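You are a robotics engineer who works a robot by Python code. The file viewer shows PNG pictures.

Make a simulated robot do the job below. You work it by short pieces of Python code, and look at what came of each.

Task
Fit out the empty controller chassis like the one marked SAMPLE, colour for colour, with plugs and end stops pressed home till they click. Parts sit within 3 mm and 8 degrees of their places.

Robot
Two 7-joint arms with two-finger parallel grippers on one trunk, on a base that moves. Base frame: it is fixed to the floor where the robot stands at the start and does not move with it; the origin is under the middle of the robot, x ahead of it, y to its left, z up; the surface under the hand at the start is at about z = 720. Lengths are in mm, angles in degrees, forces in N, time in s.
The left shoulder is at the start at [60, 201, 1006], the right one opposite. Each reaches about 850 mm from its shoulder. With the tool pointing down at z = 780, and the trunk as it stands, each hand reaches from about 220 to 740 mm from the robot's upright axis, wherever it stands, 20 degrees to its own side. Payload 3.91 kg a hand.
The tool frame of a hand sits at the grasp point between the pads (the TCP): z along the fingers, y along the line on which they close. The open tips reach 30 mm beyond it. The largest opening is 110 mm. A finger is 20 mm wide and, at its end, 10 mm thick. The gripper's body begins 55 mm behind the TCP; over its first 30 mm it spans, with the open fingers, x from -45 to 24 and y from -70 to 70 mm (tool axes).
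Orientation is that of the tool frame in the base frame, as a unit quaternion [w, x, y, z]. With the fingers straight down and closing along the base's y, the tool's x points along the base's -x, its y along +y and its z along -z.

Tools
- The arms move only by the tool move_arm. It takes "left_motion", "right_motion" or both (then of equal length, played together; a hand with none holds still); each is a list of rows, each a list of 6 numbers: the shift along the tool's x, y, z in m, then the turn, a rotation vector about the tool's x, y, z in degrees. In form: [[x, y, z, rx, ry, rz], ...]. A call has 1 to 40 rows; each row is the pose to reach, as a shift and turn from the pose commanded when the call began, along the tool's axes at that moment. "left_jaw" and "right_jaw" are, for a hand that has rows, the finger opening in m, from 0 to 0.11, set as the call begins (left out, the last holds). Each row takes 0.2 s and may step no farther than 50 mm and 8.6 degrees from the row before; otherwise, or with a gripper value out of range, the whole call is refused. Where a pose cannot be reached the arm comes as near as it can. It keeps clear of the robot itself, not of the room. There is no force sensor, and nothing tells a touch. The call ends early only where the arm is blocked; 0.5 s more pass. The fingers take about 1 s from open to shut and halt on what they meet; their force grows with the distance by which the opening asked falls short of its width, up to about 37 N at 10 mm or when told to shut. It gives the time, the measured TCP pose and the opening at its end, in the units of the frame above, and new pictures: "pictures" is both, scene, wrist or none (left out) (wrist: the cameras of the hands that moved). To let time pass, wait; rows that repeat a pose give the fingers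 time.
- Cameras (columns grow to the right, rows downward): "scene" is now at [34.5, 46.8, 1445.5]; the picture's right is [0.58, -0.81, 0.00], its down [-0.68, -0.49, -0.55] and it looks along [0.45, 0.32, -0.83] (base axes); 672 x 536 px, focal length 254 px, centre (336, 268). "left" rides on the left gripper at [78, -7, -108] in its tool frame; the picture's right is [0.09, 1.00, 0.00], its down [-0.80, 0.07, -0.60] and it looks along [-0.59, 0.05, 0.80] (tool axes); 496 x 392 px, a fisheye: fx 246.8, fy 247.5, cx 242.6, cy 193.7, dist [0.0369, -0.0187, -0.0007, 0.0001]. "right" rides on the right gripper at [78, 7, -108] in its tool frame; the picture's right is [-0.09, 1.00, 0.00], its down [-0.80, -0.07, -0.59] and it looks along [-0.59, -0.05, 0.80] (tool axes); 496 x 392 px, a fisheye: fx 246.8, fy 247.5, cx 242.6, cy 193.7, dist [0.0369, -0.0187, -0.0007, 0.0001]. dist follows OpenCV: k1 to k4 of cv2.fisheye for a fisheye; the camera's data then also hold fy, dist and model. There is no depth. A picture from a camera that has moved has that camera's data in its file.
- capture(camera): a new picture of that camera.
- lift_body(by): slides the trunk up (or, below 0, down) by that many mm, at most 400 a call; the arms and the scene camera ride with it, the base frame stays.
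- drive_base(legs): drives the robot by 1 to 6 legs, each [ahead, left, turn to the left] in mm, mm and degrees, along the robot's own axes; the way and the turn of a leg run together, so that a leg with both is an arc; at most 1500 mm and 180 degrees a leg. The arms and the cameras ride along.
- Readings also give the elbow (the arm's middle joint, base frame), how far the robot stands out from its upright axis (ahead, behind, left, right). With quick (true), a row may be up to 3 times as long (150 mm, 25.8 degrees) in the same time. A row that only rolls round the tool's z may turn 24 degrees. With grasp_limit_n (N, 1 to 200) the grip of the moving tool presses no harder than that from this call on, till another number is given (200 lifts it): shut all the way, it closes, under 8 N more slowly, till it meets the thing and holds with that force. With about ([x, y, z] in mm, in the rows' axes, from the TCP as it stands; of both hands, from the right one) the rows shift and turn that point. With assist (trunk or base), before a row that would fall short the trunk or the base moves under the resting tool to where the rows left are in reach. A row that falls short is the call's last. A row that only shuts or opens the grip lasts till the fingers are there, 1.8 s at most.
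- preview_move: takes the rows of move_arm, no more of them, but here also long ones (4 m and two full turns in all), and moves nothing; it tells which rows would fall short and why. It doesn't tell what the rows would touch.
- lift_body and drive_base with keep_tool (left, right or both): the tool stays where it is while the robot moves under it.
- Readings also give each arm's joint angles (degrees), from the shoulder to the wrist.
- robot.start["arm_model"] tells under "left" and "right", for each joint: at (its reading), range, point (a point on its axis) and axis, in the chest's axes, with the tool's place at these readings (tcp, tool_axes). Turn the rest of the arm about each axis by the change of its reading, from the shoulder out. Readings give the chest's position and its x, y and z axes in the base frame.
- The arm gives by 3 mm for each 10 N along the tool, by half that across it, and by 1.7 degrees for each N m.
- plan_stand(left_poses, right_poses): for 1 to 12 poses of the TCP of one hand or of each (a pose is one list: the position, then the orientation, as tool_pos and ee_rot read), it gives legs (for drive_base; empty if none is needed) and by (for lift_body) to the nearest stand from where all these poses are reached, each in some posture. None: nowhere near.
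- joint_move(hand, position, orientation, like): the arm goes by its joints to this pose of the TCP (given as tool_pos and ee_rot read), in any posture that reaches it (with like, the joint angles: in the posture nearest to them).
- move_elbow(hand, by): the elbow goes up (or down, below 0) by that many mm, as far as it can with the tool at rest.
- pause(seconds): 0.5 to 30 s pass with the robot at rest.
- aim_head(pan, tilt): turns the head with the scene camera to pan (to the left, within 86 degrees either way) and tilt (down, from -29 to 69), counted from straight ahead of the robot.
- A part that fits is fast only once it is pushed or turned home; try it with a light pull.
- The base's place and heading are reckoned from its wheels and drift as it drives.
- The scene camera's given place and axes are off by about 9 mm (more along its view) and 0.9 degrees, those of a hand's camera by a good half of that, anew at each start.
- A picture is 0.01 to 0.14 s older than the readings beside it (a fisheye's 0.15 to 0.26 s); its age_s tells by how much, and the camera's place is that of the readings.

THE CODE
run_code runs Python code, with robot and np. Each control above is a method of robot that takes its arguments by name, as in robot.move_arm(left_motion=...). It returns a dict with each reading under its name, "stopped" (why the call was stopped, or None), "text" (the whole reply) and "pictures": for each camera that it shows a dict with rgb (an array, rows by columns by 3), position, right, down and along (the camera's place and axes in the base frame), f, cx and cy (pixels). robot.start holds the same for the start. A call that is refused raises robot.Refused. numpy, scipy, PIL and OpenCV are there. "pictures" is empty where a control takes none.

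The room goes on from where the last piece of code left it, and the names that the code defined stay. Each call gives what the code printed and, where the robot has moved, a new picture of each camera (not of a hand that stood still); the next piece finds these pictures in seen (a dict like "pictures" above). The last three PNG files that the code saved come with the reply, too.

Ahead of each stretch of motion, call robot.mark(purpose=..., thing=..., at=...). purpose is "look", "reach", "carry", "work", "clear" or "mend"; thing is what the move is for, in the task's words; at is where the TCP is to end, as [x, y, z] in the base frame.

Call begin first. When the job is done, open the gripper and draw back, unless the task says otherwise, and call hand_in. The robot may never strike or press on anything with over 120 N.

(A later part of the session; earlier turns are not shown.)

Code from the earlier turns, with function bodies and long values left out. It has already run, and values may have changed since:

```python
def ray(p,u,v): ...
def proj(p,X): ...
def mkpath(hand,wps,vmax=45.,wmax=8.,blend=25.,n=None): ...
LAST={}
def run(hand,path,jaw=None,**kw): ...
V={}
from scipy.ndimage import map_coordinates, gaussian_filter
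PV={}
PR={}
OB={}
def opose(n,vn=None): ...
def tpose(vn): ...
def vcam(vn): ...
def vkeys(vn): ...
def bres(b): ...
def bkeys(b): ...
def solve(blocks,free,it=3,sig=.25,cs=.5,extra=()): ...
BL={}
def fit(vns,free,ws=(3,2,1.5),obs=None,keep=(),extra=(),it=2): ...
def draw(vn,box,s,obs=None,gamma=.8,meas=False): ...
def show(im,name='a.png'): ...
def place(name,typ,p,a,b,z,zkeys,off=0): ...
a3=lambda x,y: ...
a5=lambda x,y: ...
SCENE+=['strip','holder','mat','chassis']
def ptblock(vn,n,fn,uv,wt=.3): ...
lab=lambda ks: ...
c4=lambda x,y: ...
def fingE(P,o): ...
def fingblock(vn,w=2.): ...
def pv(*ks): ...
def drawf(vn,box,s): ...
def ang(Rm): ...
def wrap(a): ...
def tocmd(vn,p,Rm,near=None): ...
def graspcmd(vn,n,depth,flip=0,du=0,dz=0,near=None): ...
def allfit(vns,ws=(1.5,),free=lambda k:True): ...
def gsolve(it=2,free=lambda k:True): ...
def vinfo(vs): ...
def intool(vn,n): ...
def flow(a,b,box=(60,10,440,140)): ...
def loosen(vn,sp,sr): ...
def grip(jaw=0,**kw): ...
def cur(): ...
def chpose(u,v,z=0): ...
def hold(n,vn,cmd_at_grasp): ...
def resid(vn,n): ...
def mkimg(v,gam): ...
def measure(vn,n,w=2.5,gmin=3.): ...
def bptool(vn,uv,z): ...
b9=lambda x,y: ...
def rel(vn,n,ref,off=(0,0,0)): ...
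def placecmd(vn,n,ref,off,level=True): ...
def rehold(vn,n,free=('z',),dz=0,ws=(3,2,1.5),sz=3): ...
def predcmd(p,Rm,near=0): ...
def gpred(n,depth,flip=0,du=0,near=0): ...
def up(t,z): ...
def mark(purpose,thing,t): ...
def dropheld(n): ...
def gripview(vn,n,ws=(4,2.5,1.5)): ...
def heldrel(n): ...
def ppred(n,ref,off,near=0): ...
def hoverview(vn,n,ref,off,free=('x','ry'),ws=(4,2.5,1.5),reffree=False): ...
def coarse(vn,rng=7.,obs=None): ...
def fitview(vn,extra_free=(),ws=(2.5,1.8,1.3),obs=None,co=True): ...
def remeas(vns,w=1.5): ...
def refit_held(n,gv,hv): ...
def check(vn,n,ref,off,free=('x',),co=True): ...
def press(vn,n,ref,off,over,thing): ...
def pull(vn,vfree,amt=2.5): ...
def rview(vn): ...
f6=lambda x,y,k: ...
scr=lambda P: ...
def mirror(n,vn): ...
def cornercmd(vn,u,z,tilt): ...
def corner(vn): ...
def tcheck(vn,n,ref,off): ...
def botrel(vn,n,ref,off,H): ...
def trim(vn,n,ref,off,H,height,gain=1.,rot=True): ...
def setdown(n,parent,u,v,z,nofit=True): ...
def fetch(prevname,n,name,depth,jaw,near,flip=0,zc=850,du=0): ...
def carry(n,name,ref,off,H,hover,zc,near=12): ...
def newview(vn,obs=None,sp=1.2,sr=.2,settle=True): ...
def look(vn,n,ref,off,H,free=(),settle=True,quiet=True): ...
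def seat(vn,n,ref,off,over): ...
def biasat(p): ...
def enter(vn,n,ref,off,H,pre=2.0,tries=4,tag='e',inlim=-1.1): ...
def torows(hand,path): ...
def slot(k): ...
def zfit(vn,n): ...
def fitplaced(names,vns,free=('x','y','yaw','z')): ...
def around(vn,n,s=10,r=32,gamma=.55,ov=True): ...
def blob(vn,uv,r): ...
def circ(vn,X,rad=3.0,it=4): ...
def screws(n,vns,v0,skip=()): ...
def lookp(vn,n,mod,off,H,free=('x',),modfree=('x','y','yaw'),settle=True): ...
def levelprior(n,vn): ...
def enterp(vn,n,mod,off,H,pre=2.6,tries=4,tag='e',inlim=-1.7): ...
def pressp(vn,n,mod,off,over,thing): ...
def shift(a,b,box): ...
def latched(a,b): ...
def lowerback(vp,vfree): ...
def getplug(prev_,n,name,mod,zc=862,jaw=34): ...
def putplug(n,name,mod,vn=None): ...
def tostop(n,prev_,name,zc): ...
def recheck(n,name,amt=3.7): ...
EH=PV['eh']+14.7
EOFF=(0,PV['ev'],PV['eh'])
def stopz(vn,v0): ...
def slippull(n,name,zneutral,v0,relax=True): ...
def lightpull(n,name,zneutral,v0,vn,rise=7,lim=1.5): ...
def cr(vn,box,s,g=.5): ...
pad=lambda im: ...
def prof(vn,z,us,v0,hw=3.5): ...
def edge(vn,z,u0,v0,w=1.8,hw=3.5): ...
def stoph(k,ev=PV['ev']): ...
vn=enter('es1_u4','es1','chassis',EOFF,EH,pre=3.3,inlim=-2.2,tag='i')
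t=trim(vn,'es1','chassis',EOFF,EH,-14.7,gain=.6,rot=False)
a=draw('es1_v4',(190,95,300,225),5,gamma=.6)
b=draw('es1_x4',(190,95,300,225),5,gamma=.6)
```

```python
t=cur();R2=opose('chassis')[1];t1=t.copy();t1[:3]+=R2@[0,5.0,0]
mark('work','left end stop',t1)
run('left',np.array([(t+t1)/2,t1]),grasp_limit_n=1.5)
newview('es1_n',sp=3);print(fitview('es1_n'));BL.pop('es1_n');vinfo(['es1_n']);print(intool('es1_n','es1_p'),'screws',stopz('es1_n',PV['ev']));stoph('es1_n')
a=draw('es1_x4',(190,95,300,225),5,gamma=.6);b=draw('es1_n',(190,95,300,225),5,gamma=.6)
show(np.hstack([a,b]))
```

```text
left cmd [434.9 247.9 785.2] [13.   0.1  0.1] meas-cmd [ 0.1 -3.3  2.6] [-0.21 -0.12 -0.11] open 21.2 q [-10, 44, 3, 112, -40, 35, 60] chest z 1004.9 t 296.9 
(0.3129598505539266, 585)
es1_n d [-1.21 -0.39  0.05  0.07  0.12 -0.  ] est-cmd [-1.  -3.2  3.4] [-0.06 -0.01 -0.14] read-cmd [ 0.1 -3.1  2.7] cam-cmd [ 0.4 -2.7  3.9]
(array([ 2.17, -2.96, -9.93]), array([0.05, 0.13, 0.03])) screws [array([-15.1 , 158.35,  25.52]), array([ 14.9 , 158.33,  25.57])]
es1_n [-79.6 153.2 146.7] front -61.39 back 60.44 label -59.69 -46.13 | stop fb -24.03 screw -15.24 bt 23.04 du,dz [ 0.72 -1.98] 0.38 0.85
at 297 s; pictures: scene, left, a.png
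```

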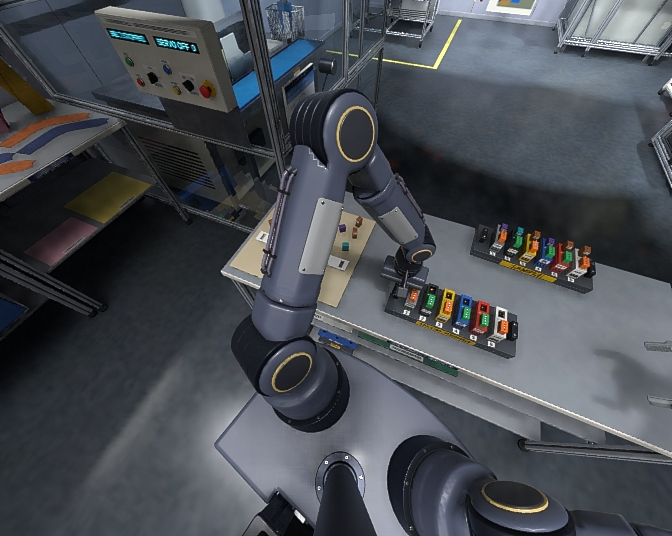

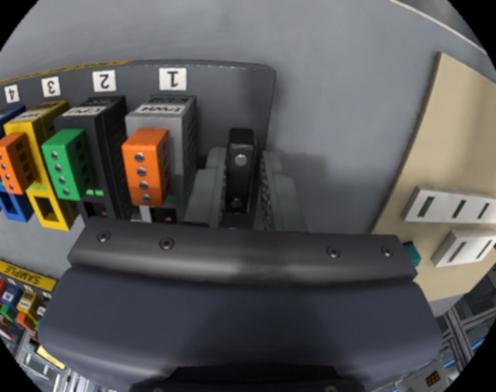

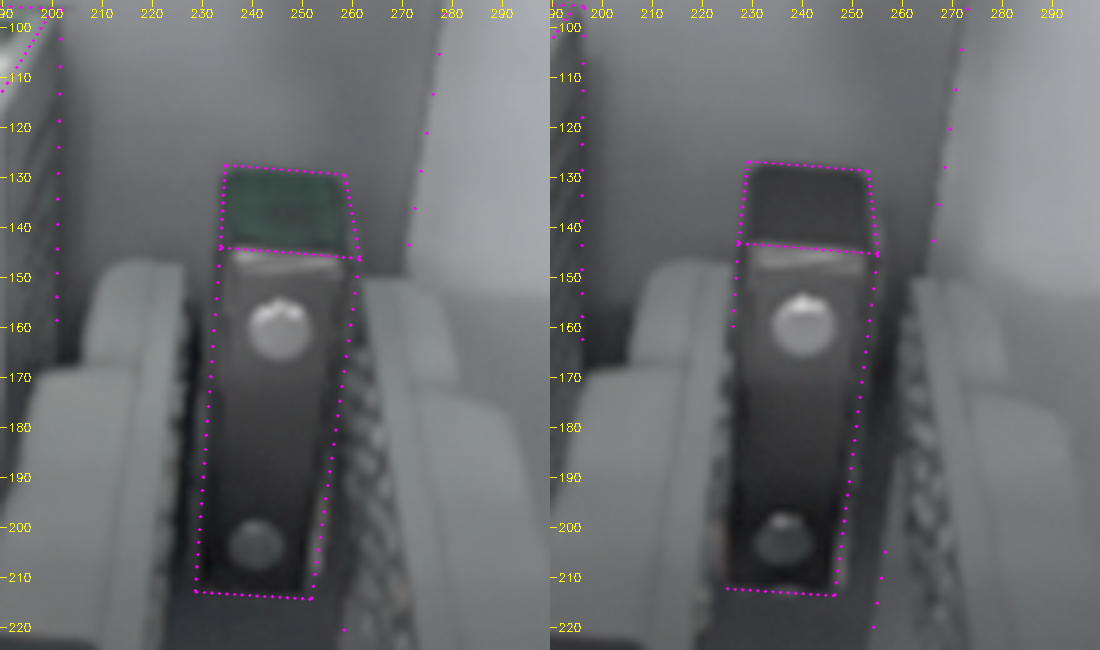

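```python
t=cur();R2=opose('chassis')[1];t1=t.copy();t1[:3]+=R2@[0,-3.6,0];t1[2]+=4.5
mark('clear','left end stop',t1)
tm=t1.copy();tm[2]=t[2]
run('left',np.array([tm,t1]),24,grasp_limit_n=200)
newview('es1_n2',sp=3);print(fitview('es1_n2'));BL.pop('es1_n2');vinfo(['es1_n2']);print(intool('es1_n2','es1_p'),'screws',stopz('es1_n2',PV['ev']));stoph('es1_n2')
a=draw('es1_n',(190,95,300,225),5,gamma=.6);b=draw('es1_n2',(190,95,300,225),5,gamma=.6)
show(np.hstack([a,b]))
```

```text
left cmd [435.7 244.3 789.7] [13.   0.1  0.1] meas-cmd [-3.9 -1.9  2.3] [-0.11  0.   -0.11] open 24.2 q [-10, 44, 3, 112, -39, 36, 60] chest z 1004.9 t 298.4 
(0.30684508535333604, 583)
es1_n2 d [0.34 0.09 0.18 0.01 0.01 0.05] est-cmd [-1.9 -1.3  2.4] [-0.07 -0.04 -0.13] read-cmd [-3.8 -1.9  2.3] cam-cmd [-0.8 -0.8  2.2]
(array([  2.68,  -1.48, -13.48]), array([0.04, 0.1 , 0.04])) screws [array([-15.1 , 158.08,  24.93]), array([ 14.9 , 158.1 ,  25.45])]
es1_n2 [-80.  151.7 150.3] front -61.28 back 60.54 label -59.76 -46.15 | stop fb -24.29 screw -15.48 bt 23.07 du,dz [ 0.22 -1.38] 0.37 0.83
at 299 s; pictures: scene, left, a.png
```

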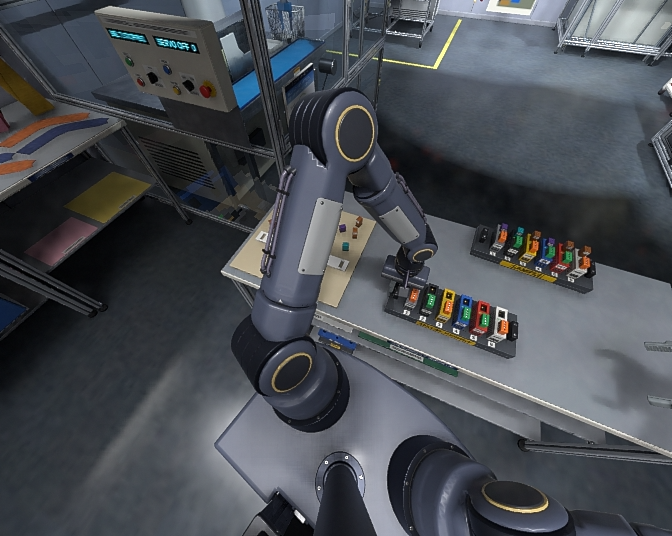

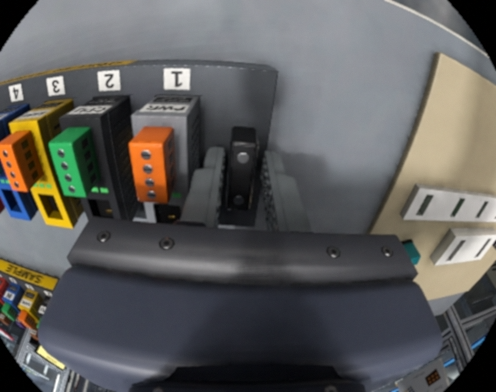

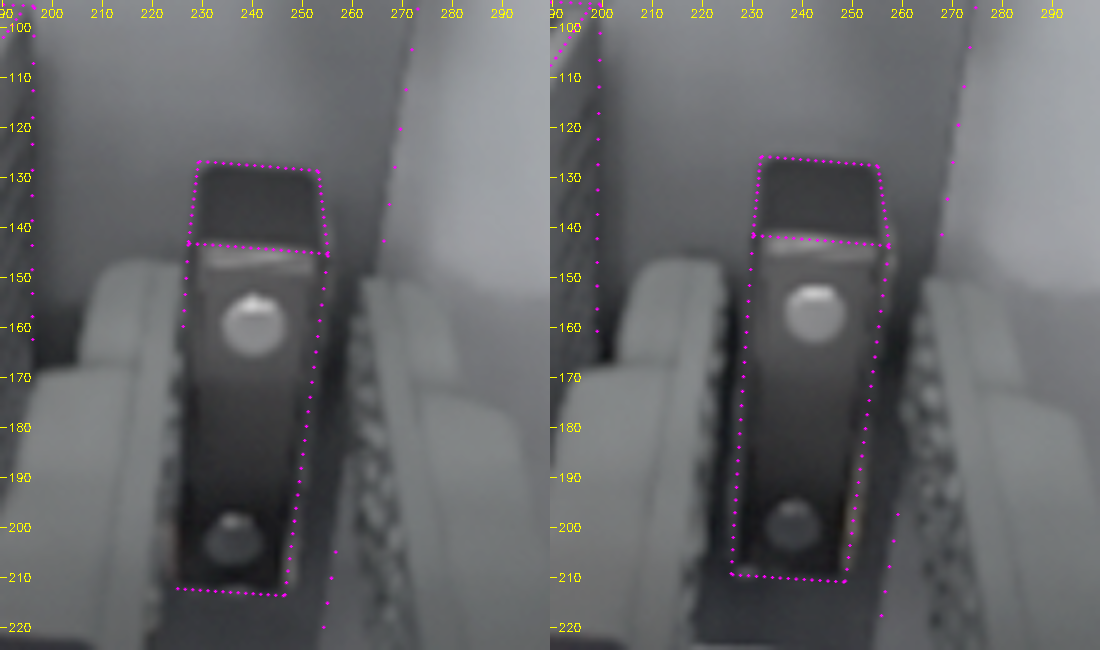

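```python
def profv(vn,pts,vs):
    p2,R2=opose('chassis');cam=vcam(vn);g_=np.log(gaussian_filter(V[vn]['rgb'].astype(float).mean(2),.4)+8)
    X=np.array([[[u,v,z] for u,z in pts] for v in vs]).reshape(-1,3)@R2.T+p2
    uv=proj(cam,X);return map_coordinates(g_,uv.T[::-1],order=3).reshape(len(vs),-1).mean(1)
def edgev(vn,pts,v0,w=1.5):
    for _ in range(3):
        vs=v0+np.arange(-w,w+.01,.05);d=np.abs(np.gradient(profv(vn,pts,vs)));d=np.maximum(d-.3*d.max(),0);v0=(d*vs).sum()/d.sum()
    return v0
def stopv(k,sg=1):
    ev=PV['ev']*sg;p2,R2=opose('chassis');c=R2.T@(vcam(k)['position']-p2)
    lo=[(-23.5,z) for z in np.arange(3,12,.5)];hi=[(-23.5,z) for z in np.arange(12,21,.5)]
    a=[edgev(k,P_,ev+s*7.7) for P_ in(lo,hi) for s in(-1,1)]
    ce=edgev(k,[(u,0) for u in np.arange(-58,-30,.7)],175*sg)
    lb=[edgev(k,[(u,0) for u in np.arange(-58,-48,.5)],115*sg+s*8) for s in(-1,1)]
    sc=[edgev(k,[(u,26) for u in np.arange(-15.8,-14.1,.2)],ev+s*3.2,1.2) for s in(-1,1)]
    print('%-8s cam v %.1f | chassis edge %.2f label %.2f | stop lo %.2f %.2f c %.2f hi c %.2f screw %.2f'%(k,c[1],ce,np.mean(lb),a[0],a[1],np.mean(a[:2]),np.mean(a[2:]),np.mean(sc)))
for k in ['es1f','es1h','es1i','es1_r','es1_r1','es1_v','es1_v2','es1_x','es1_lt','es1_v3','es1_z','es1_v4','es1_x4','es1_n','es1_n2']: stopv(k)
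```

```text
es1f     cam v 150.7 | chassis edge 175.04 label 114.93 | stop lo 150.54 164.93 c 157.74 hi c 157.74 screw 157.89
es1h     cam v 150.4 | chassis edge 175.01 label 114.93 | stop lo 150.65 165.13 c 157.89 hi c 157.80 screw 157.96
es1i     cam v 150.5 | chassis edge 175.03 label 114.92 | stop lo 150.66 165.23 c 157.95 hi c 157.83 screw 157.99
es1_r    cam v 152.6 | chassis edge 174.94 label 114.68 | stop lo 150.46 165.20 c 157.83 hi c 157.65 screw 157.99
es1_r1   cam v 149.4 | chassis edge 174.92 label 114.73 | stop lo 150.30 164.95 c 157.63 hi c 157.47 screw 157.70
es1_v    cam v 149.5 | chassis edge 174.69 label 114.55 | stop lo 150.05 164.67 c 157.36 hi c 157.22 screw 157.50
es1_v2   cam v 149.6 | chassis edge 174.82 label 114.69 | stop lo 150.37 164.75 c 157.56 hi c 157.45 screw 157.65
es1_x    cam v 150.9 | chassis edge 174.82 label 114.65 | stop lo 150.13 164.79 c 157.46 hi c 156.96 screw 157.41
es1_lt   cam v 149.6 | chassis edge 174.92 label 114.77 | stop lo 150.36 164.80 c 157.58 hi c 157.55 screw 157.76
es1_v3   cam v 149.6 | chassis edge 174.84 label 114.65 | stop lo 150.26 164.79 c 157.52 hi c 157.39 screw 157.65
es1_z    cam v 149.3 | chassis edge 174.94 label 114.82 | stop lo 150.33 164.91 c 157.62 hi c 157.54 screw 157.77
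es1_v4   cam v 149.5 | chassis edge 174.94 label 114.77 | stop lo 150.32 165.05 c 157.68 hi c 157.63 screw 157.75
es1_x4   cam v 149.2 | chassis edge 174.89 label 114.75 | stop lo 150.08 165.13 c 157.61 hi c 157.43 screw 157.74
es1_n    cam v 153.2 | chassis edge 174.88 label 114.62 | stop lo 150.76 165.15 c 157.95 hi c 158.16 screw 158.28
es1_n2   cam v 151.7 | chassis edge 174.99 label 114.76 | stop lo 150.67 165.24 c 157.95 hi c 157.85 screw 158.12
at 299 s; pictures: none, as the robot has not moved
```

```python
def relift(n,vn0,v0,name,dv=0):
    q,a=intool(vn0,n+'_p');t=cur();R2=opose('chassis')[1];t[:3]+=R2@np.array([0,.85*(q[1]+dv),0])
    mark('mend',name,t)
    run('left',np.array([t,t]),0,grasp_limit_n=200)
    if LAST['left']['left_opening']>15.6: grip(0)
    SCENE.remove(n+'_p');SCENE.append(n+'_h');OB[n+'_h']['nofit']=False
    newview(n+'_gr',sp=3,settle=False);OB[n+'_h']['nofit']=True;print(fitview(n+'_gr'));OB[n+'_h']['nofit']=False;BL.pop(n+'_gr')
    q,a=intool(n+'_gr',n+'_p');print(q,a)
    for k,v,s in(('x',q[0]+.2,.3),('z',q[2],.2),('ry',0,.01),('rx',0,.01),('y',-.1,.1),('yaw',0,.01)): PV[n+'_h.'+k]=v;PR[n+'_h.'+k]=(v,s)
    run('left',np.array([t+[0,0,dz,0,0,0] for dz in(4,12,24,28,22,19)]))
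    look(n+'_u5',n,'chassis',(0,v0,PV['eh']),EH,free=('x',))
    show(draw(n+'_u5',(190,95,300,225),5,gamma=.6))
print({k:PV[k] for k in PV if k.startswith('es1_h') or k.startswith('es2_h') or k.startswith('es2_p')or k.startswith('es1_p')})
relift('es1','es1_n2',PV['ev'],'left end stop',dv=.35)
```

```text
{'es1_h.x': np.float64(1.7633315874450615), 'es1_h.y': -0.1, 'es1_h.z': -10.3, 'es1_h.yaw': 0.0, 'es1_h.rx': 0.0, 'es1_h.ry': np.float64(-0.05), 'es1_p.x': np.float64(-0.18229203698665059), 'es1_p.y': np.float64(158.04831264329738), 'es1_p.z': 25.2, 'es1_p.yaw': np.float64(0.15326473010282116), 'es1_p.rx': 0.0, 'es1_p.ry': 0.0, 'es2_h.x': np.float64(-2.2639930334414484), 'es2_h.y': np.float64(-0.19684120463907256), 'es2_h.z': np.float64(-11.085205913524323), 'es2_h.yaw': np.float64(-0.10295742989217518), 'es2_h.rx': np.float64(-0.028422007902814336), 'es2_h.ry': -17, 'es2_p.x': np.float64(0.10376870942462657), 'es2_p.y': np.float64(-158.29245671826766), 'es2_p.z': np.float64(24.569459345756094), 'es2_p.yaw': np.float64(-0.3176247173201337), 'es2_p.rx': 0.0, 'es2_p.ry': 0.0}
left cmd [435.9 243.4 789.7] [13.   0.1  0.1] meas-cmd [-3.6 -2.4  2.5] [-0.21 -0.12 -0.22] open 15.0 q [-10, 44, 3, 112, -39, 36, 60] chest z 1004.9 t 299.7 
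(0.2889910356804145, 581)
[  3.     0.19 -13.18] [0.05 0.11 0.11]
left cmd [435.9 243.4 808.7] [13.   0.1  0.1] meas-cmd [-2.9 -2.3  2. ] [-0.12  0.12 -0.11] open 15.0 q [-10, 41, 4, 111, -38, 39, 59] chest z 1004.9 t 301.5 
es1_h.x=3.24(0.09) es1_h.y=-0.10(0.09) es1_h.z=-13.18(0.27)
es1_u5 fit 0.30 684 held res 0.35 44 est-cmd [-1.5 -1.5  1.7] BOTTOM [0.79 0.39 4.06] [ 0.11 -0.06  0.12]
at 302 s; pictures: scene, left, a.png
```

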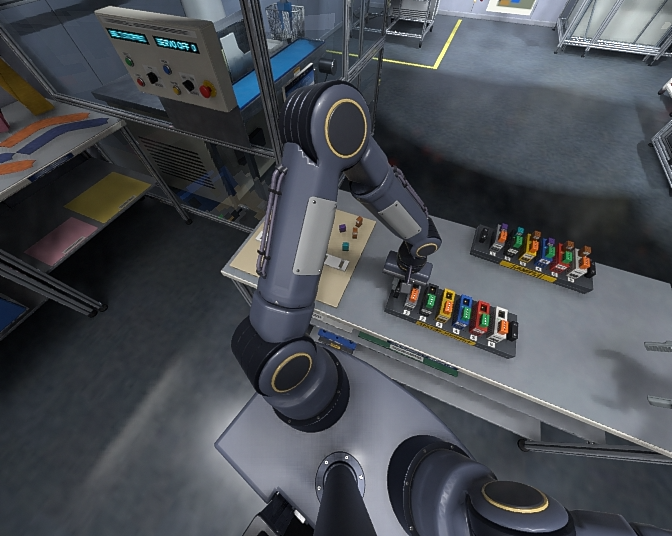

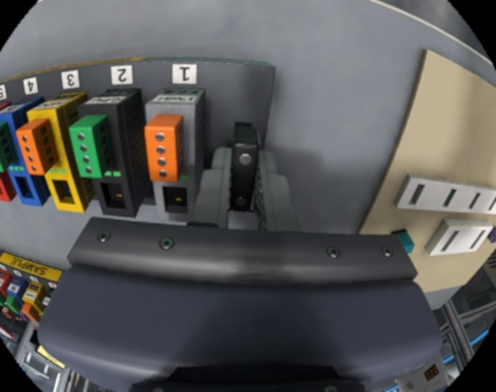

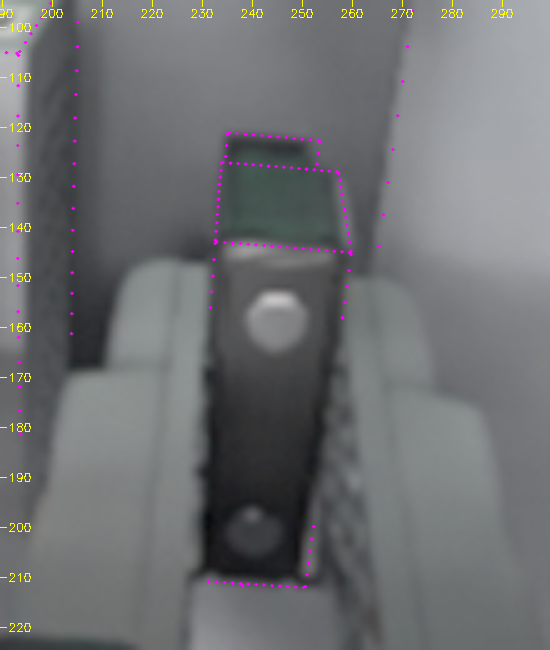

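```python
def pressrel(n,vn0,v0,name,tag):
    off=(0,v0,PV['eh'])
    vn=enter(vn0,n,'chassis',off,EH,pre=3.3,inlim=-2.2,tag=tag)
    assert vn
    t=trim(vn,n,'chassis',off,EH,-14.7,gain=.6,rot=False);mark('work',name,t)
    run('left',np.array([t+[0,0,dz,0,0,0] for dz in(7.5,2,-4,-9,-11.5)]))
    look(n+'_v5',n,'chassis',off,EH);stopv(n+'_v5',np.sign(v0));stoph(n+'_v5',v0)
    mark('clear',name,t)
    run('left',np.array([t-[0,0,6,0,0,0],t-[0,0,2.5,0,0,0]]))
    run('left',np.array([t-[0,0,2.5,0,0,0]]),23)
    SCENE.remove(n+'_h');SCENE.append(n+'_p');k=n+'_x5'
    newview(k,sp=3);print(fitview(k));BL.pop(k);vinfo([k]);print(intool(k,n+'_p'));stopv(k,np.sign(v0));stoph(k,v0)
    show(np.hstack([draw(n+'_v5',(190,95,300,225),5,gamma=.6),draw(k,(190,95,300,225),5,gamma=.6)]))
pressrel('es1','es1_u5',PV['ev'],'left end stop','j')
```

```text
trim [-0.77 -0.53 -7.36  0.    0.    0.  ]
left cmd [435.1 242.9 801.3] [13.   0.1  0.1] meas-cmd [-2.  -1.7  2.7] [-0.2  -0.24  0.  ] open 15.0 q [-11, 42, 4, 112, -38, 37, 60] chest z 1004.9 t 302.9 
es1_j0 fit 0.29 638 held res 0.55 44 est-cmd [-1.7 -1.3  3. ] BOTTOM [-0.14  0.06 -2.  ] [-0.16 -0.15  0.05]
trim [-0.01  0.1  -1.3   0.    0.    0.  ]
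left cmd [435.1 243.  800.3] [13.   0.1  0.1] meas-cmd [-1.9 -1.6  3.5] [-0.32 -0.14  0.  ] open 15.0 q [-10, 42, 4, 112, -38, 37, 59] chest z 1004.9 t 303.6 
es1_j1 fit 0.29 637 held res 0.70 47 est-cmd [-1.7 -1.3  3.9] BOTTOM [-0.15  0.08 -2.09] [-0.21 -0.13  0.06]
!! poor fit
trim [ 0.13 -0.02 -1.21  0.    0.    0.  ]
left cmd [435.2 243.  799.3] [13.   0.1  0.1] meas-cmd [-3.1 -1.7  4.2] [-0.32 -0.14  0.  ] open 15.0 q [-10, 42, 4, 112, -38, 37, 59] chest z 1004.9 t 304.6 
es1_j2 fit 0.31 637 held res 0.65 48 est-cmd [-1.8 -1.4  3.4] BOTTOM [-0.15  0.02 -3.55] [-0.2  -0.11  0.07]
!! poor fit
trim [  0.09   0.01 -11.15   0.     0.     0.  ]
left cmd [435.3 243.  776.6] [13.   0.1  0.1] meas-cmd [-3.3 -2.4 14.8] [-0.1  -0.11  0.  ] open 15.0 q [-11, 44, 3, 111, -39, 36, 60] chest z 1007.0 t 306.3 
es1_v5 fit 0.30 587 held res 0.51 48 est-cmd [-1.6 -1.7 15.1] BOTTOM [  0.13  -0.17 -14.52] [-0.   -0.19  0.11]
es1_v5   cam v 149.9 | chassis edge 174.92 label 114.70 | stop lo 150.44 164.78 c 157.61 hi c 157.64 screw 157.71
es1_v5 [-80.6 149.9 149.8] front -61.23 back 60.89 label -59.78 -46.14 | stop fb -23.98 screw -15.14 bt 23.59 du,dz [ 0.37 -0.93] 0.38 0.84
left cmd [435.3 243.  785.6] [13.   0.1  0.1] meas-cmd [-3.3 -2.4  5.8] [-0.1  -0.11  0.  ] open 15.0 q [-11, 44, 3, 111, -39, 36, 60] chest z 1005.0 t 307.5 
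left cmd [435.3 243.  785.6] [13.   0.1  0.1] meas-cmd [-2.7 -2.3  1.1] [ 0.02 -0.1   0.  ] open 22.6 q [-11, 45, 2, 112, -39, 35, 61] chest z 1005.9 t 308.5 
(0.2619796123957465, 571)
es1_x5 d [ 0.37  0.08  0.01  0.01  0.06 -0.1 ] est-cmd [-2.2 -2.1  0.9] [-0.08 -0.01  0.01] read-cmd [-2.6 -2.3  1.2] cam-cmd [-2.5 -2.1  0.5]
(array([ 3.75,  0.49, -7.93]), array([-0.11,  0.14,  0.06]))
es1_x5   cam v 149.4 | chassis edge 174.99 label 114.85 | stop lo 150.39 164.88 c 157.64 hi c 157.83 screw 157.85
es1_x5 [-81.2 149.4 144.7] front -64.92 back 58.46 label -59.71 -46.09 | stop fb -23.86 screw -15.15 bt 22.81 du,dz [ 1.22 -2.75] 0.4 0.88
at 309 s; pictures: scene, left, a.png
```

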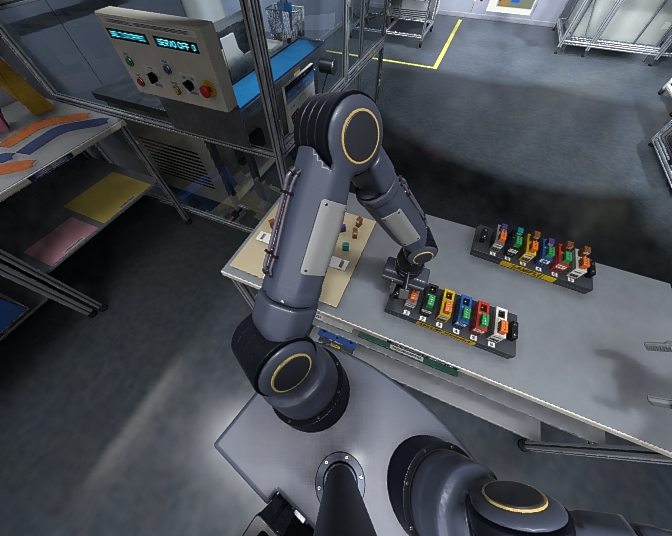

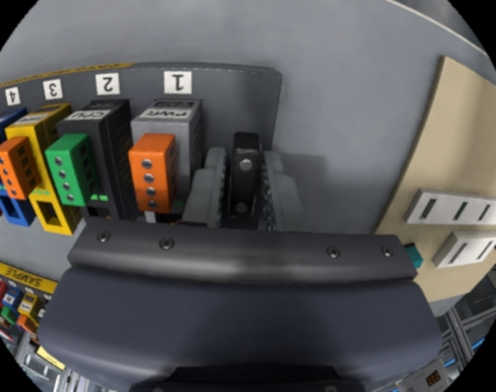

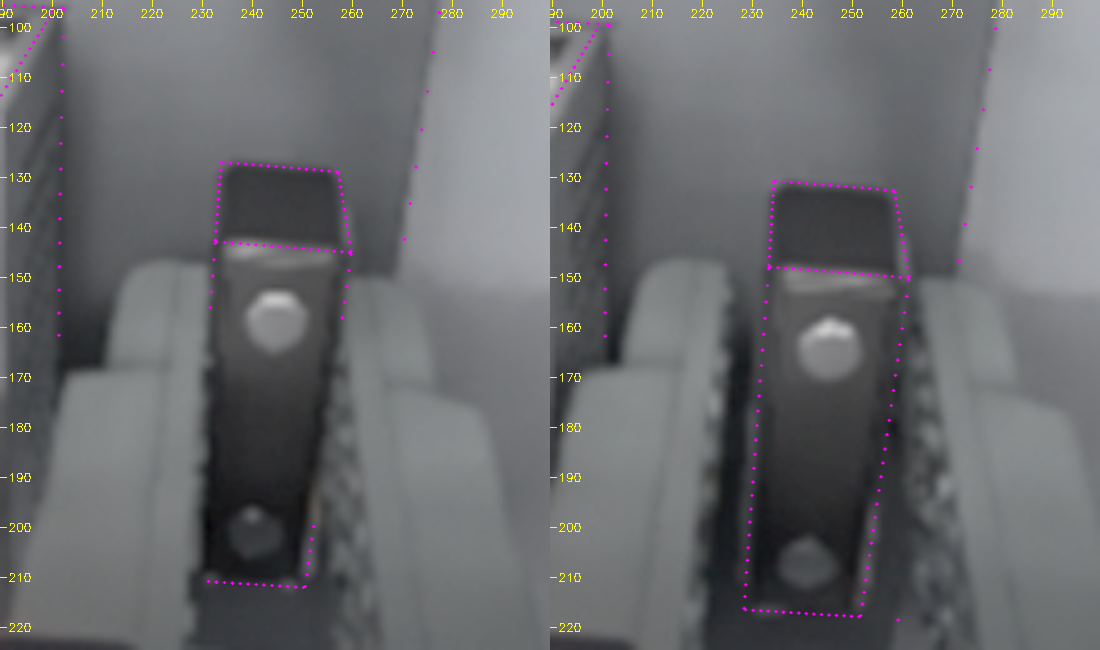

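```python
def screws(k,sg):
    ev=PV['ev']*sg;p2,R2=opose('chassis');c=R2.T@(vcam(k)['position']-p2);o=[]
    for u0 in(-15.15,14.85):
        b=circ(k,p2+R2@[u0,ev,25.7]);d=R2.T@ray(vcam(k),*b);o.append((c+d*(25.7-c[2])/d[2])[:2])
    lb=np.mean([edgev(k,[(u,0) for u in np.arange(-58,-48,.5)],115*sg+s*8) for s in(-1,1)])
    lu=np.mean([edge(k,0,-52.9+s*6.6,115*sg,hw=5) for s in(-1,1)])
    ce=edgev(k,[(u,0) for u in np.arange(-58,-30,.7)],175*sg)
    print('%-9s cam'%k,c.round(0),'label %.2f %.2f edge %.2f'%(lu,lb,ce),'screws-label',(o[0]-[lu,lb]).round(2),(o[1]-[lu,lb]).round(2))
for k in['es2d','es2e','es2k','es2l','w_b','w_c','w_d','w_e','w_f','w_g','r_s','o1_b','o1_e0','o1_p1','o1_q']: screws(k,-1)
for k in['es1h','es1i','es1_v4','es1_x4','es1_n2','es1_x5','es1_r','g_b','grey_e0','g_s','o3_b','o3_p1','k_s']: screws(k,1)
show(np.hstack([draw('w_g',(130,90,290,230),5,gamma=.6),draw('o1_p1',(130,70,290,210),5,gamma=.6)]))
```

```text
es2d      cam [ -80. -166.  152.] label -52.93 -114.72 edge -174.75 screws-label [ 37.69 -43.09] [ 68.07 -43.05]
es2e      cam [ -80. -166.  152.] label -52.91 -114.69 edge -174.77 screws-label [ 37.75 -43.11] [ 68.04 -42.99]
es2k      cam [ -34. -166.  164.] label -53.10 -114.69 edge -174.04 screws-label [ 37.72 -43.06] [ 67.61 -42.84]
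es2l      cam [ -35. -166.  164.] label -53.09 -114.72 edge -174.11 screws-label [ 37.72 -43.03] [ 67.68 -42.87]
w_b       cam [  72. -108.  185.] label -52.17 -115.73 edge -174.02 screws-label [ 36.23 -41.81] [ 66.08 -42.14]
w_c       cam [  79. -107.  180.] label -51.99 -115.62 edge -174.52 screws-label [ 37.14 -43.07] [ 66.37 -42.35]
w_d       cam [  79. -107.  178.] label -51.14 -113.63 edge -174.52 screws-label [ 36.45 -45.51] [ 65.72 -44.3 ]
w_e       cam [  78. -108.  177.] label -52.65 -113.99 edge -174.55 screws-label [ 37.85 -45.26] [ 67.23 -44.03]
w_f       cam [  77. -108.  173.] label -54.33 -114.18 edge -174.65 screws-label [ 39.49 -44.76] [ 68.73 -43.79]
w_g       cam [  76. -106.  158.] label -55.14 -117.12 edge -175.89 screws-label [ 39.71 -41.09] [ 69.41 -40.9 ]
r_s       cam [-78. -77. 157.] label -52.85 -115.00 edge -174.75 screws-label [ 37.44 -42.83] [ 67.07 -42.74]
o1_b      cam [ -97. -121.  202.] label -52.84 -114.96 edge -174.88 screws-label [ 37.25 -42.7 ] [ 67.19 -42.79]
o1_e0     cam [ -99. -122.  194.] label -52.86 -114.97 edge -174.97 screws-label [ 37.17 -42.79] [ 65.71 -42.4 ]
o1_p1     cam [ -98. -122.  188.] label -52.85 -114.99 edge -174.95 screws-label [ 37.19 -42.96] [ 67.21 -42.86]
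o1_q      cam [ -98. -124.  190.] label -52.83 -114.97 edge -174.90 screws-label [ 37.16 -42.89] [ 67.05 -42.67]
es1h      cam [-77. 150. 145.] label -52.80 114.93 edge 175.01 screws-label [37.72 43.02] [68.23 42.92]
es1i      cam [-77. 151. 145.] label -52.77 114.92 edge 175.03 screws-label [37.69 43.02] [68.19 43.07]
es1_v4    cam [-79. 149. 147.] label -52.94 114.77 edge 174.94 screws-label [37.73 42.89] [67.98 43.27]
es1_x4    cam [-80. 149. 147.] label -52.87 114.75 edge 174.89 screws-label [37.66 42.91] [68.02 43.08]
es1_n2    cam [-80. 152. 150.] label -52.95 114.76 edge 174.99 screws-label [37.47 43.3 ] [67.69 43.27]
es1_x5    cam [-81. 149. 145.] label -52.90 114.85 edge 174.99 screws-label [37.75 42.96] [68.14 43.14]
es1_r     cam [-78. 153. 152.] label -52.86 114.68 edge 174.94 screws-label [38.26 43.25] [68.5  43.26]
g_b       cam [-79. 110. 183.] label -52.76 115.03 edge 175.01 screws-label [37.93 43.37] [67.54 43.62]
grey_e0   cam [-79. 108. 176.] label -52.77 115.03 edge 174.99 screws-label [38.03 43.39] [66.15 40.9 ]
g_s       cam [-78. 107. 160.] label -52.79 115.04 edge 174.98 screws-label [38.11 43.37] [67.87 43.89]
o3_b      cam [-96. 108. 202.] label -52.87 114.82 edge 174.85 screws-label [37.82 43.18] [67.85 44.53]
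o3_p1     cam [-99. 106. 188.] label -52.84 114.83 edge 174.86 screws-label [37.97 43.5 ] [68.17 44.98]
k_s       cam [-76.  61. 159.] label -52.82 115.10 edge 174.86 screws-label [38.14 43.59] [68.27 43.79]
at 309 s; pictures: a.png
```

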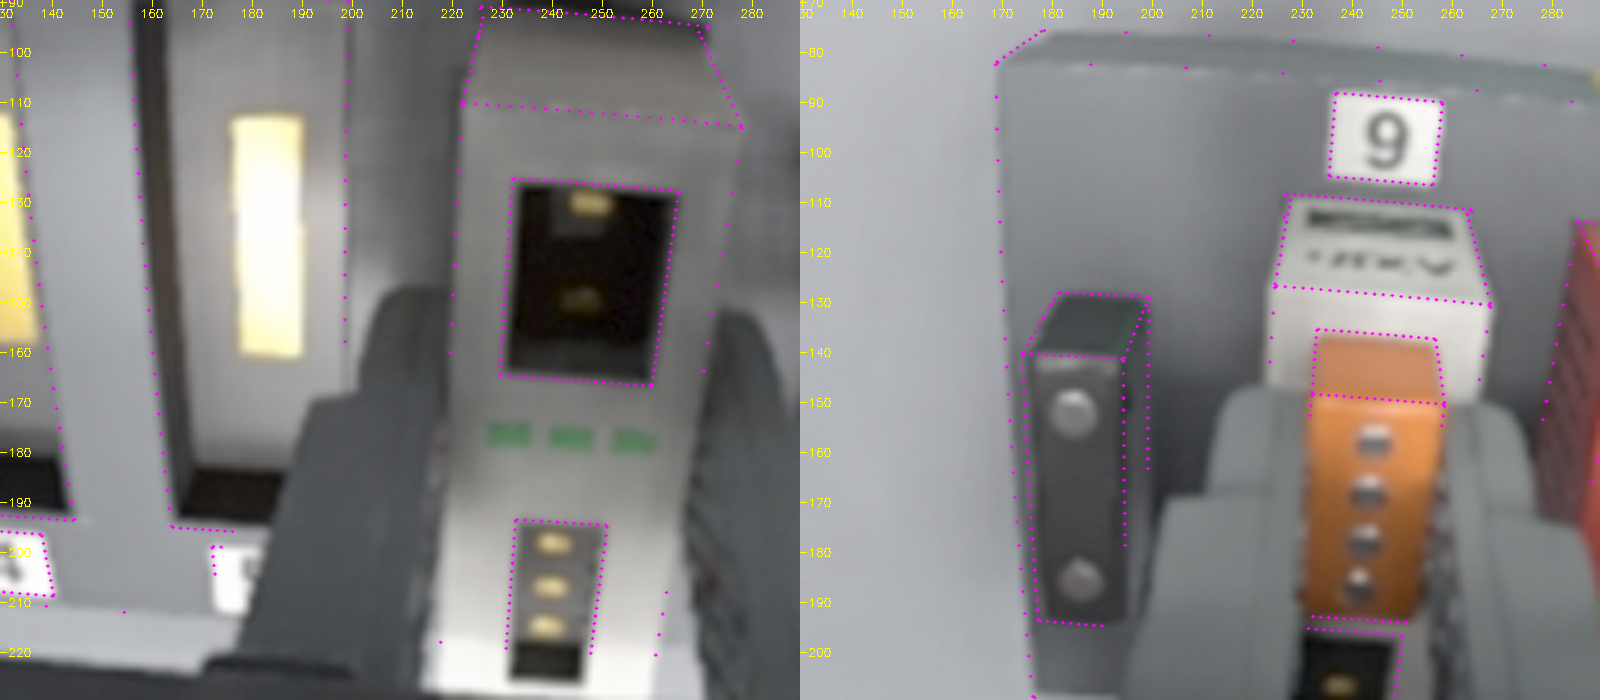

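```python
for k,v in(('x',-.3),('y',-157.8),('z',25.0),('yaw',0)): PV['es2_p.'+k]=v
g=gpred('es2_p',11.5,near=13);t=cur();print(g.round(1),biasat(g[:3]))
path=mkpath('left',[up(t,854),up(g,854),g],blend=12,vmax=40)
print(path.round(0)[:,:3].tolist());print(robot.preview_move(left_motion=torows('left',path))['text'])
mark('mend','right end stop',g);run('left',path)
k='es2_r';newview(k,sp=3);print(fitview(k));BL.pop(k);vinfo([k]);print(intool(k,'es2_p'));screws(k,-1);stopv(k,-1);stopv('es2e',-1)
show(draw(k,(170,90,330,235),5,gamma=.6))
```

```text
[508.6 -65.  794.6  12.6   0.   -0. ] [-2.04 -0.86  2.33]
[[435.0, 243.0, 803.0], [435.0, 243.0, 838.0], [441.0, 217.0, 854.0], [450.0, 180.0, 854.0], [459.0, 142.0, 854.0], [468.0, 105.0, 854.0], [477.0, 68.0, 854.0], [486.0, 31.0, 854.0], [495.0, -7.0, 854.0], [504.0, -44.0, 854.0], [509.0, -65.0, 833.0], [509.0, -65.0, 807.0], [509.0, -65.0, 795.0]]
every row is in reach
left cmd [508.6 -65.  794.6] [12.6  0.  -0. ] meas-cmd [-2.9 -0.5  1.7] [ 0.21  0.26 -0.11] open 22.6 q [-36, 80, 12, 52, -30, 66, 68] chest z 1004.8 t 312.1 
(0.20669414209814574, 531)
es2_r d [ 1.26  0.34 -0.93  0.02  0.06  0.02] est-cmd [-2.2 -0.8  0.6] [-0.19 -0.41  0.1 ] read-cmd [-4.6 -1.3  1.2] cam-cmd [-2.4 -1.   1.9]
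(array([  0.27,  -0.11, -16.76]), array([-0.09, -0.41,  0.36]))
es2_r     cam [ -77. -165.  154.] label -52.89 -114.75 edge -174.50 screws-label [ 37.42 -43.01] [ 66.96 -43.11]
es2_r    cam v -165.2 | chassis edge -174.50 label -114.75 | stop lo -164.72 -150.37 c -157.54 hi c -157.59 screw -157.78
es2e     cam v -165.9 | chassis edge -174.77 label -114.69 | stop lo -165.31 -150.62 c -157.97 hi c -157.79 screw -157.80
at 313 s; pictures: scene, left, a.png
```

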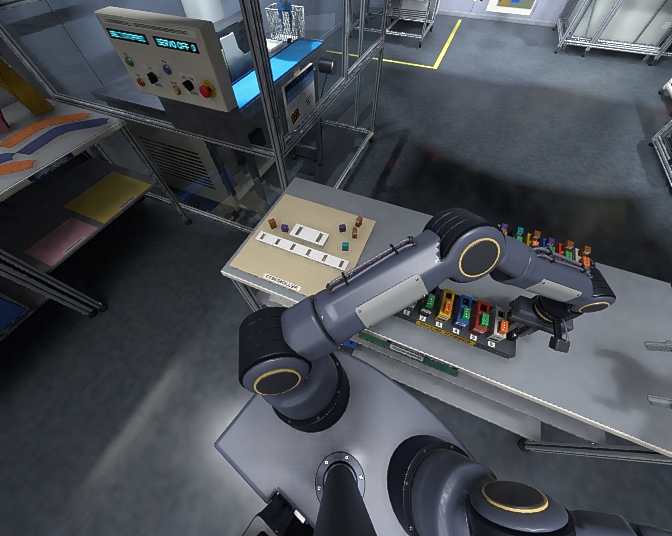

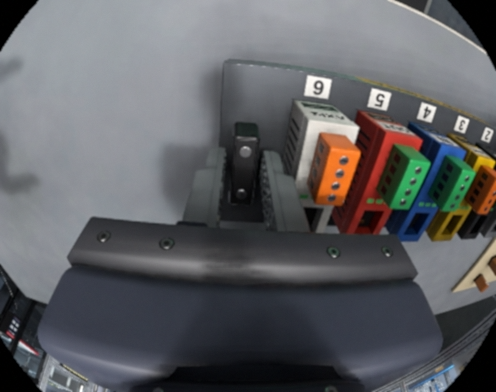

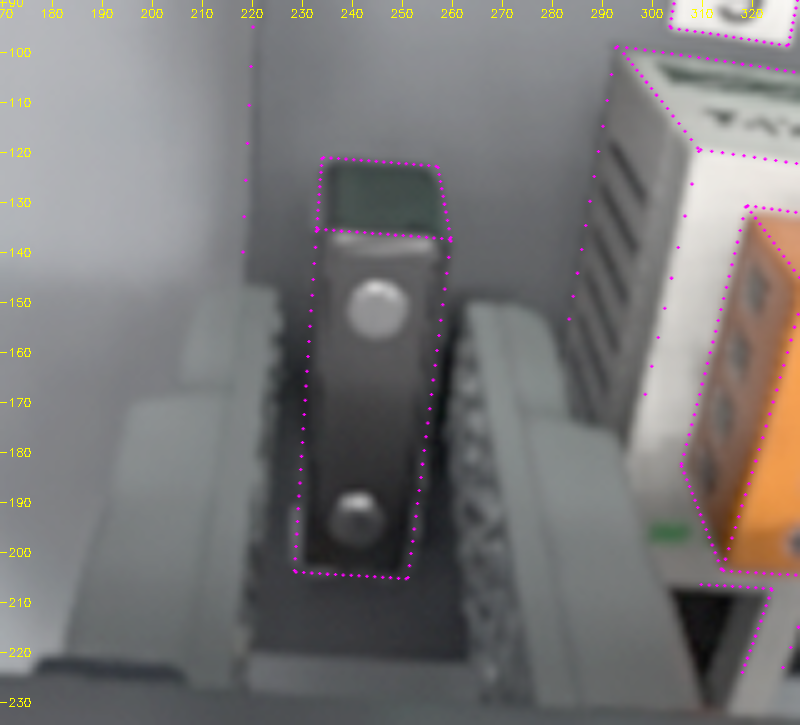

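```python
relift('es2','es2_r',-157.8,'right end stop')
```

```text
left cmd [508.6 -65.1 794.6] [12.6  0.  -0. ] meas-cmd [-3.1 -1.4  2.2] [-0.04  0.46 -0.22] open 14.8 q [-36, 80, 12, 51, -30, 66, 68] chest z 1004.8 t 313.5 
(0.19863546060643036, 551)
[ -0.28  -0.14 -17.01] [-0.2  -0.46  0.37]
left cmd [508.6 -65.1 813.6] [12.6  0.  -0. ] meas-cmd [-1.8 -2.7  2.9] [-0.04  0.46 -0.22] open 14.8 q [-36, 78, 12, 51, -29, 68, 68] chest z 1004.8 t 315.0 
es2_h.x=-0.13(0.10) es2_h.y=-0.10(0.07) es2_h.z=-17.01(1.08)
es2_u5 fit 0.19 668 held res 0.76 42 est-cmd [-1.  -0.3  1.7] BOTTOM [0.23 0.24 5.13] [ 0.17  0.46 -0.36]
!! poor fit
at 316 s; pictures: scene, left, a.png
```

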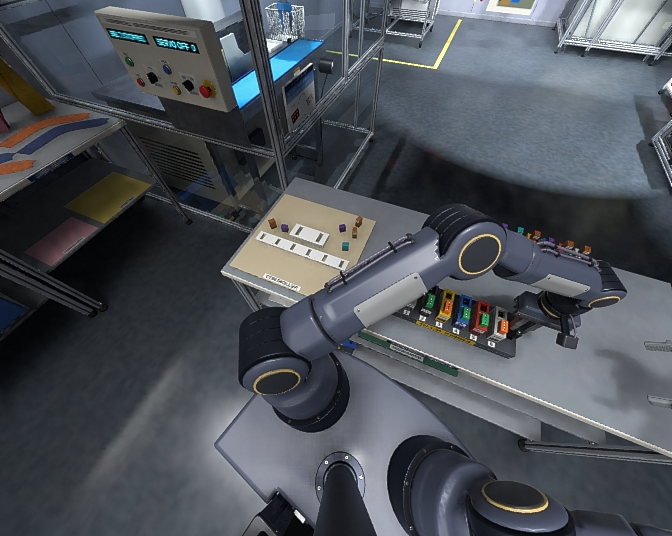

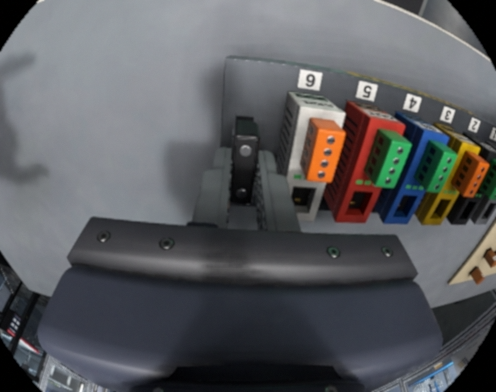

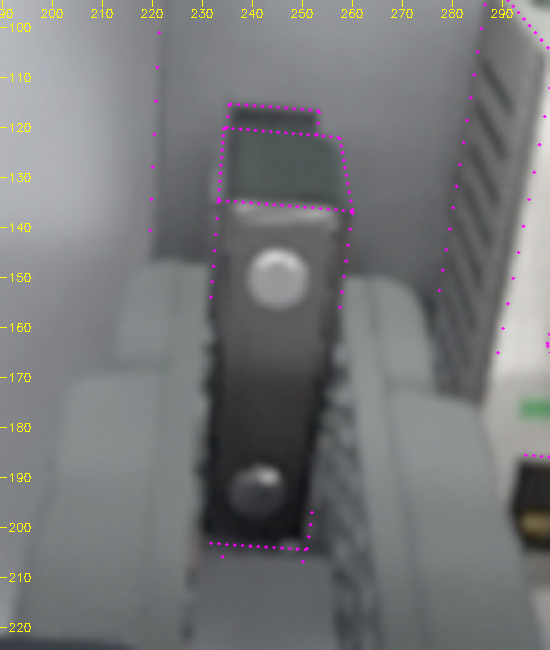

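```python
PV['es2_h.ry']=-.4;PR['es2_h.ry']=(-.4,.01);print(botrel('es2_u5','es2','chassis',(0,-157.8,25),EH))
pressrel('es2','es2_u5',-157.8,'right end stop','m')
screws('es2_v5',-1);screws('es2_x5',-1)
```

```text
(array([0.51, 0.24, 5.13]), array([ 0.17,  0.06, -0.37]))
trim [-0.08 -0.18 -8.43  0.    0.    0.  ]
left cmd [508.5 -65.3 805.1] [12.6  0.  -0. ] meas-cmd [-3.4 -1.3  1. ] [ 0.13  0.02 -0.22] open 14.8 q [-36, 79, 12, 51, -29, 67, 68] chest z 1004.8 t 316.4 
es2_m0 fit 0.21 619 held res 0.52 43 est-cmd [-1.6 -0.7  0.9] BOTTOM [ 0.17 -0.23 -4.08] [ 0.07 -0.33 -0.38]
trim [ -0.13   0.11 -10.62   0.     0.     0.  ]
left cmd [508.4 -65.1 783. ] [12.6  0.  -0. ] meas-cmd [-2.5 -1.5 12.8] [-0.    0.12 -0.11] open 14.8 q [-36, 80, 12, 51, -29, 66, 68] chest z 1004.1 t 318.1 
es2_v5 fit 0.22 548 held res 0.41 44 est-cmd [-1.6 -0.5 12.4] BOTTOM [ -0.05   0.03 -14.69] [ 0.02 -0.23 -0.31]
es2_v5   cam v -165.1 | chassis edge -174.47 label -114.75 | stop lo -165.04 -150.45 c -157.75 hi c -157.58 screw -157.72
es2_v5 [ -76.7 -165.1  154. ] front -61.83 back 60.25 label -59.74 -46.08 | stop fb -24.14 screw -15.61 bt 23.12 du,dz [ 0.44 -1.69] 0.34 0.78
left cmd [508.4 -65.1 792. ] [12.6  0.  -0. ] meas-cmd [-2.4 -1.5  3.8] [ 0.11  0.13 -0.11] open 14.8 q [-36, 80, 12, 51, -29, 66, 68] chest z 1004.9 t 319.3 
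left cmd [508.4 -65.1 792. ] [12.6  0.  -0. ] meas-cmd [-2.5 -2.   1.7] [ 0.11  0.13 -0.11] open 22.6 q [-36, 80, 11, 51, -29, 66, 68] chest z 1005.3 t 320.2 
(0.2082193124856693, 526)
es2_x5 d [ 1.17  0.36 -1.57 -0.    0.05 -0.01] est-cmd [-1.2 -0.5  0.7] [-0.14 -0.19  0.11] read-cmd [-2.6 -2.   1.8] cam-cmd [-2.2  0.3  2.8]
(array([ -0.61,  -0.08, -14.32]), array([-0.1 , -0.19,  0.31]))
es2_x5   cam v -165.3 | chassis edge -174.44 label -114.76 | stop lo -165.08 -150.46 c -157.77 hi c -157.55 screw -157.78
es2_x5 [ -76.3 -165.3  151.3] front -61.78 back 60.59 label -59.73 -46.07 | stop fb -24.13 screw -15.51 bt 22.69 du,dz [ 0.78 -2.63] 0.35 0.79
es2_v5    cam [ -77. -165.  154.] label -52.91 -114.75 edge -174.47 screws-label [ 37.27 -42.95] [ 67.16 -43.01]
es2_x5    cam [ -76. -165.  151.] label -52.90 -114.76 edge -174.44 screws-label [ 37.5 -43. ] [ 67.05 -42.86]
at 321 s; pictures: scene, left, a.png
```

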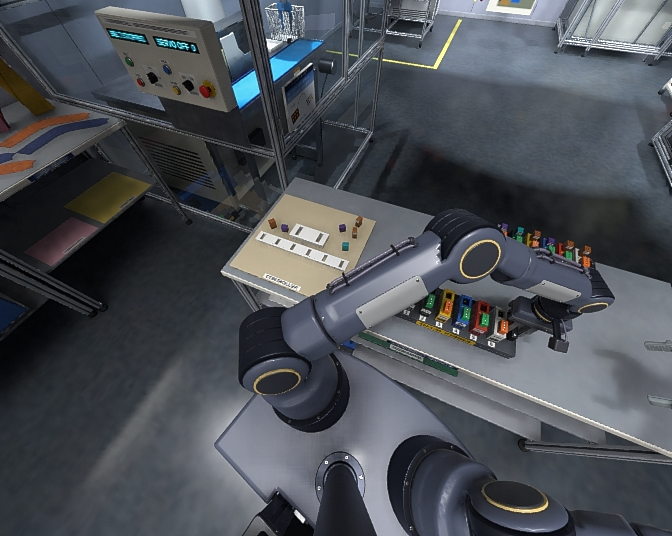

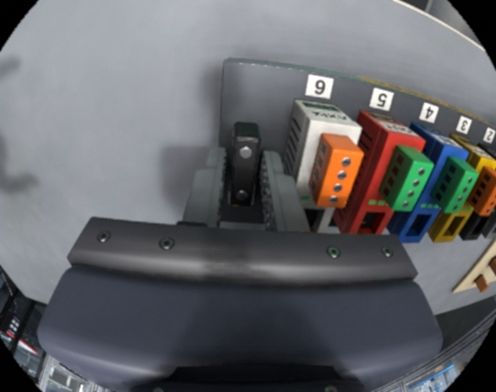

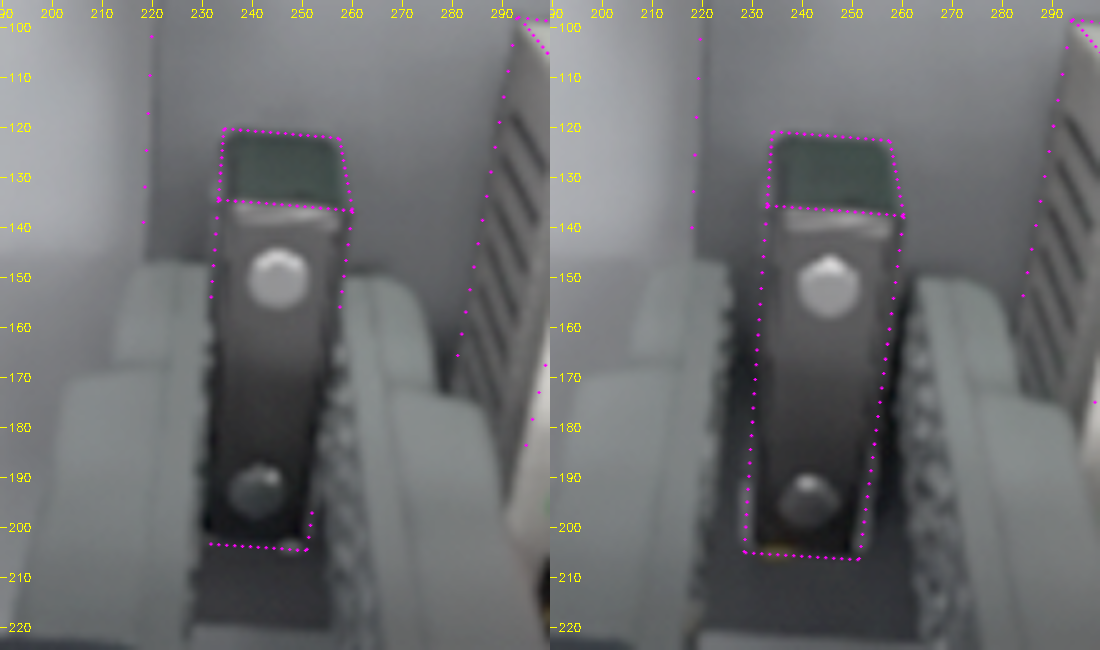

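```python
for n in['o1_p','g3_p','g2_p','o2_p','g1_p','o3_p']: print(n,OB[n]['parent'],[round(float(PV[n+'.'+a]),2) for a in('x','y','z','yaw')])
for n in['white_p','red_p','blue_p','yellow_p','black_p','grey_p']: print(n,[round(float(PV[n+'.'+a]),2) for a in('x','y','z','yaw','rx','ry')])
g=gpred('br1',13,near=13);print(g.round(1));t=cur()
mark('clear','right end stop',up(t,822));run('left',np.array([up(t,802),up(t,814),up(t,824)]))
path=mkpath('left',[up(t,862),up(g,862),g],blend=25)
tx=robot.preview_move(left_motion=torows('left',path))['text'];print(len(path),tx);assert 'every row' in tx
mark('reach','brown part for slot 6',g);r=run('left',path,33);assert not r['stopped']
k='br1_0';newview(k,sp=2.5);print(fitview(k,ws=(4,2.5,1.5)));BL.pop(k);vinfo([k]);print(intool(k,'br1'))
show(draw(k,(170,90,330,235),5,gamma=.7))
```

```text
o1_p white_p [-20.9, 0.0, 19.39, 0.0]
g3_p red_p [-20.9, 0.0, 19.39, 0.0]
g2_p blue_p [-20.9, 0.0, 19.39, 0.0]
o2_p yellow_p [-20.9, 0.0, 19.39, 0.0]
g1_p black_p [-20.9, 0.0, 19.39, 0.0]
o3_p grey_p [-20.9, 0.0, 19.39, 0.0]
white_p [-0.53, -115.04, 39.44, -0.31, 0.0, 0.0]
red_p [-0.52, -69.39, 39.58, -0.12, 0.0, 0.0]
blue_p [-0.51, -23.57, 39.67, -0.08, 0.0, 0.0]
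yellow_p [0.11, 22.55, 39.7, -0.07, 0.0, 0.0]
black_p [0.1, 68.53, 39.7, -0.38, 0.0, 0.0]
grey_p [-0.55, 114.16, 39.8, -0.1, 0.0, 0.0]
[560.3 476.1 780.2  34.3   0.2  -0.1]
left cmd [508.4 -65.1 824. ] [12.6  0.  -0. ] meas-cmd [-1.9 -1.7  1.6] [ 0.11  0.13 -0.11] open 22.6 q [-37, 77, 12, 51, -28, 69, 68] chest z 1005.4 t 321.7 
16 every row is in reach
left cmd [560.3 476.1 780.2] [34.3  0.2 -0.1] meas-cmd [-1.3 -3.4  2.1] [-0.16  0.1  -0.29] open 32.7 q [17, 49, 1, 80, -27, 49, 36] chest z 1005.8 t 325.7 
(0.24945210398096135, 393)
br1_0 d [ 0.22  0.04 -1.42 -0.03  0.33 -0.01] est-cmd [-1.  -2.8  0.7] [-0.25 -0.39  0.1 ] read-cmd [-1.3 -3.5  2.2] cam-cmd [-1.1 -2.2  2. ]
(array([  0.29,   1.43, -16.28]), array([-0.04, -0.15,  0.21]))
at 326 s; pictures: scene, left, a.png
```

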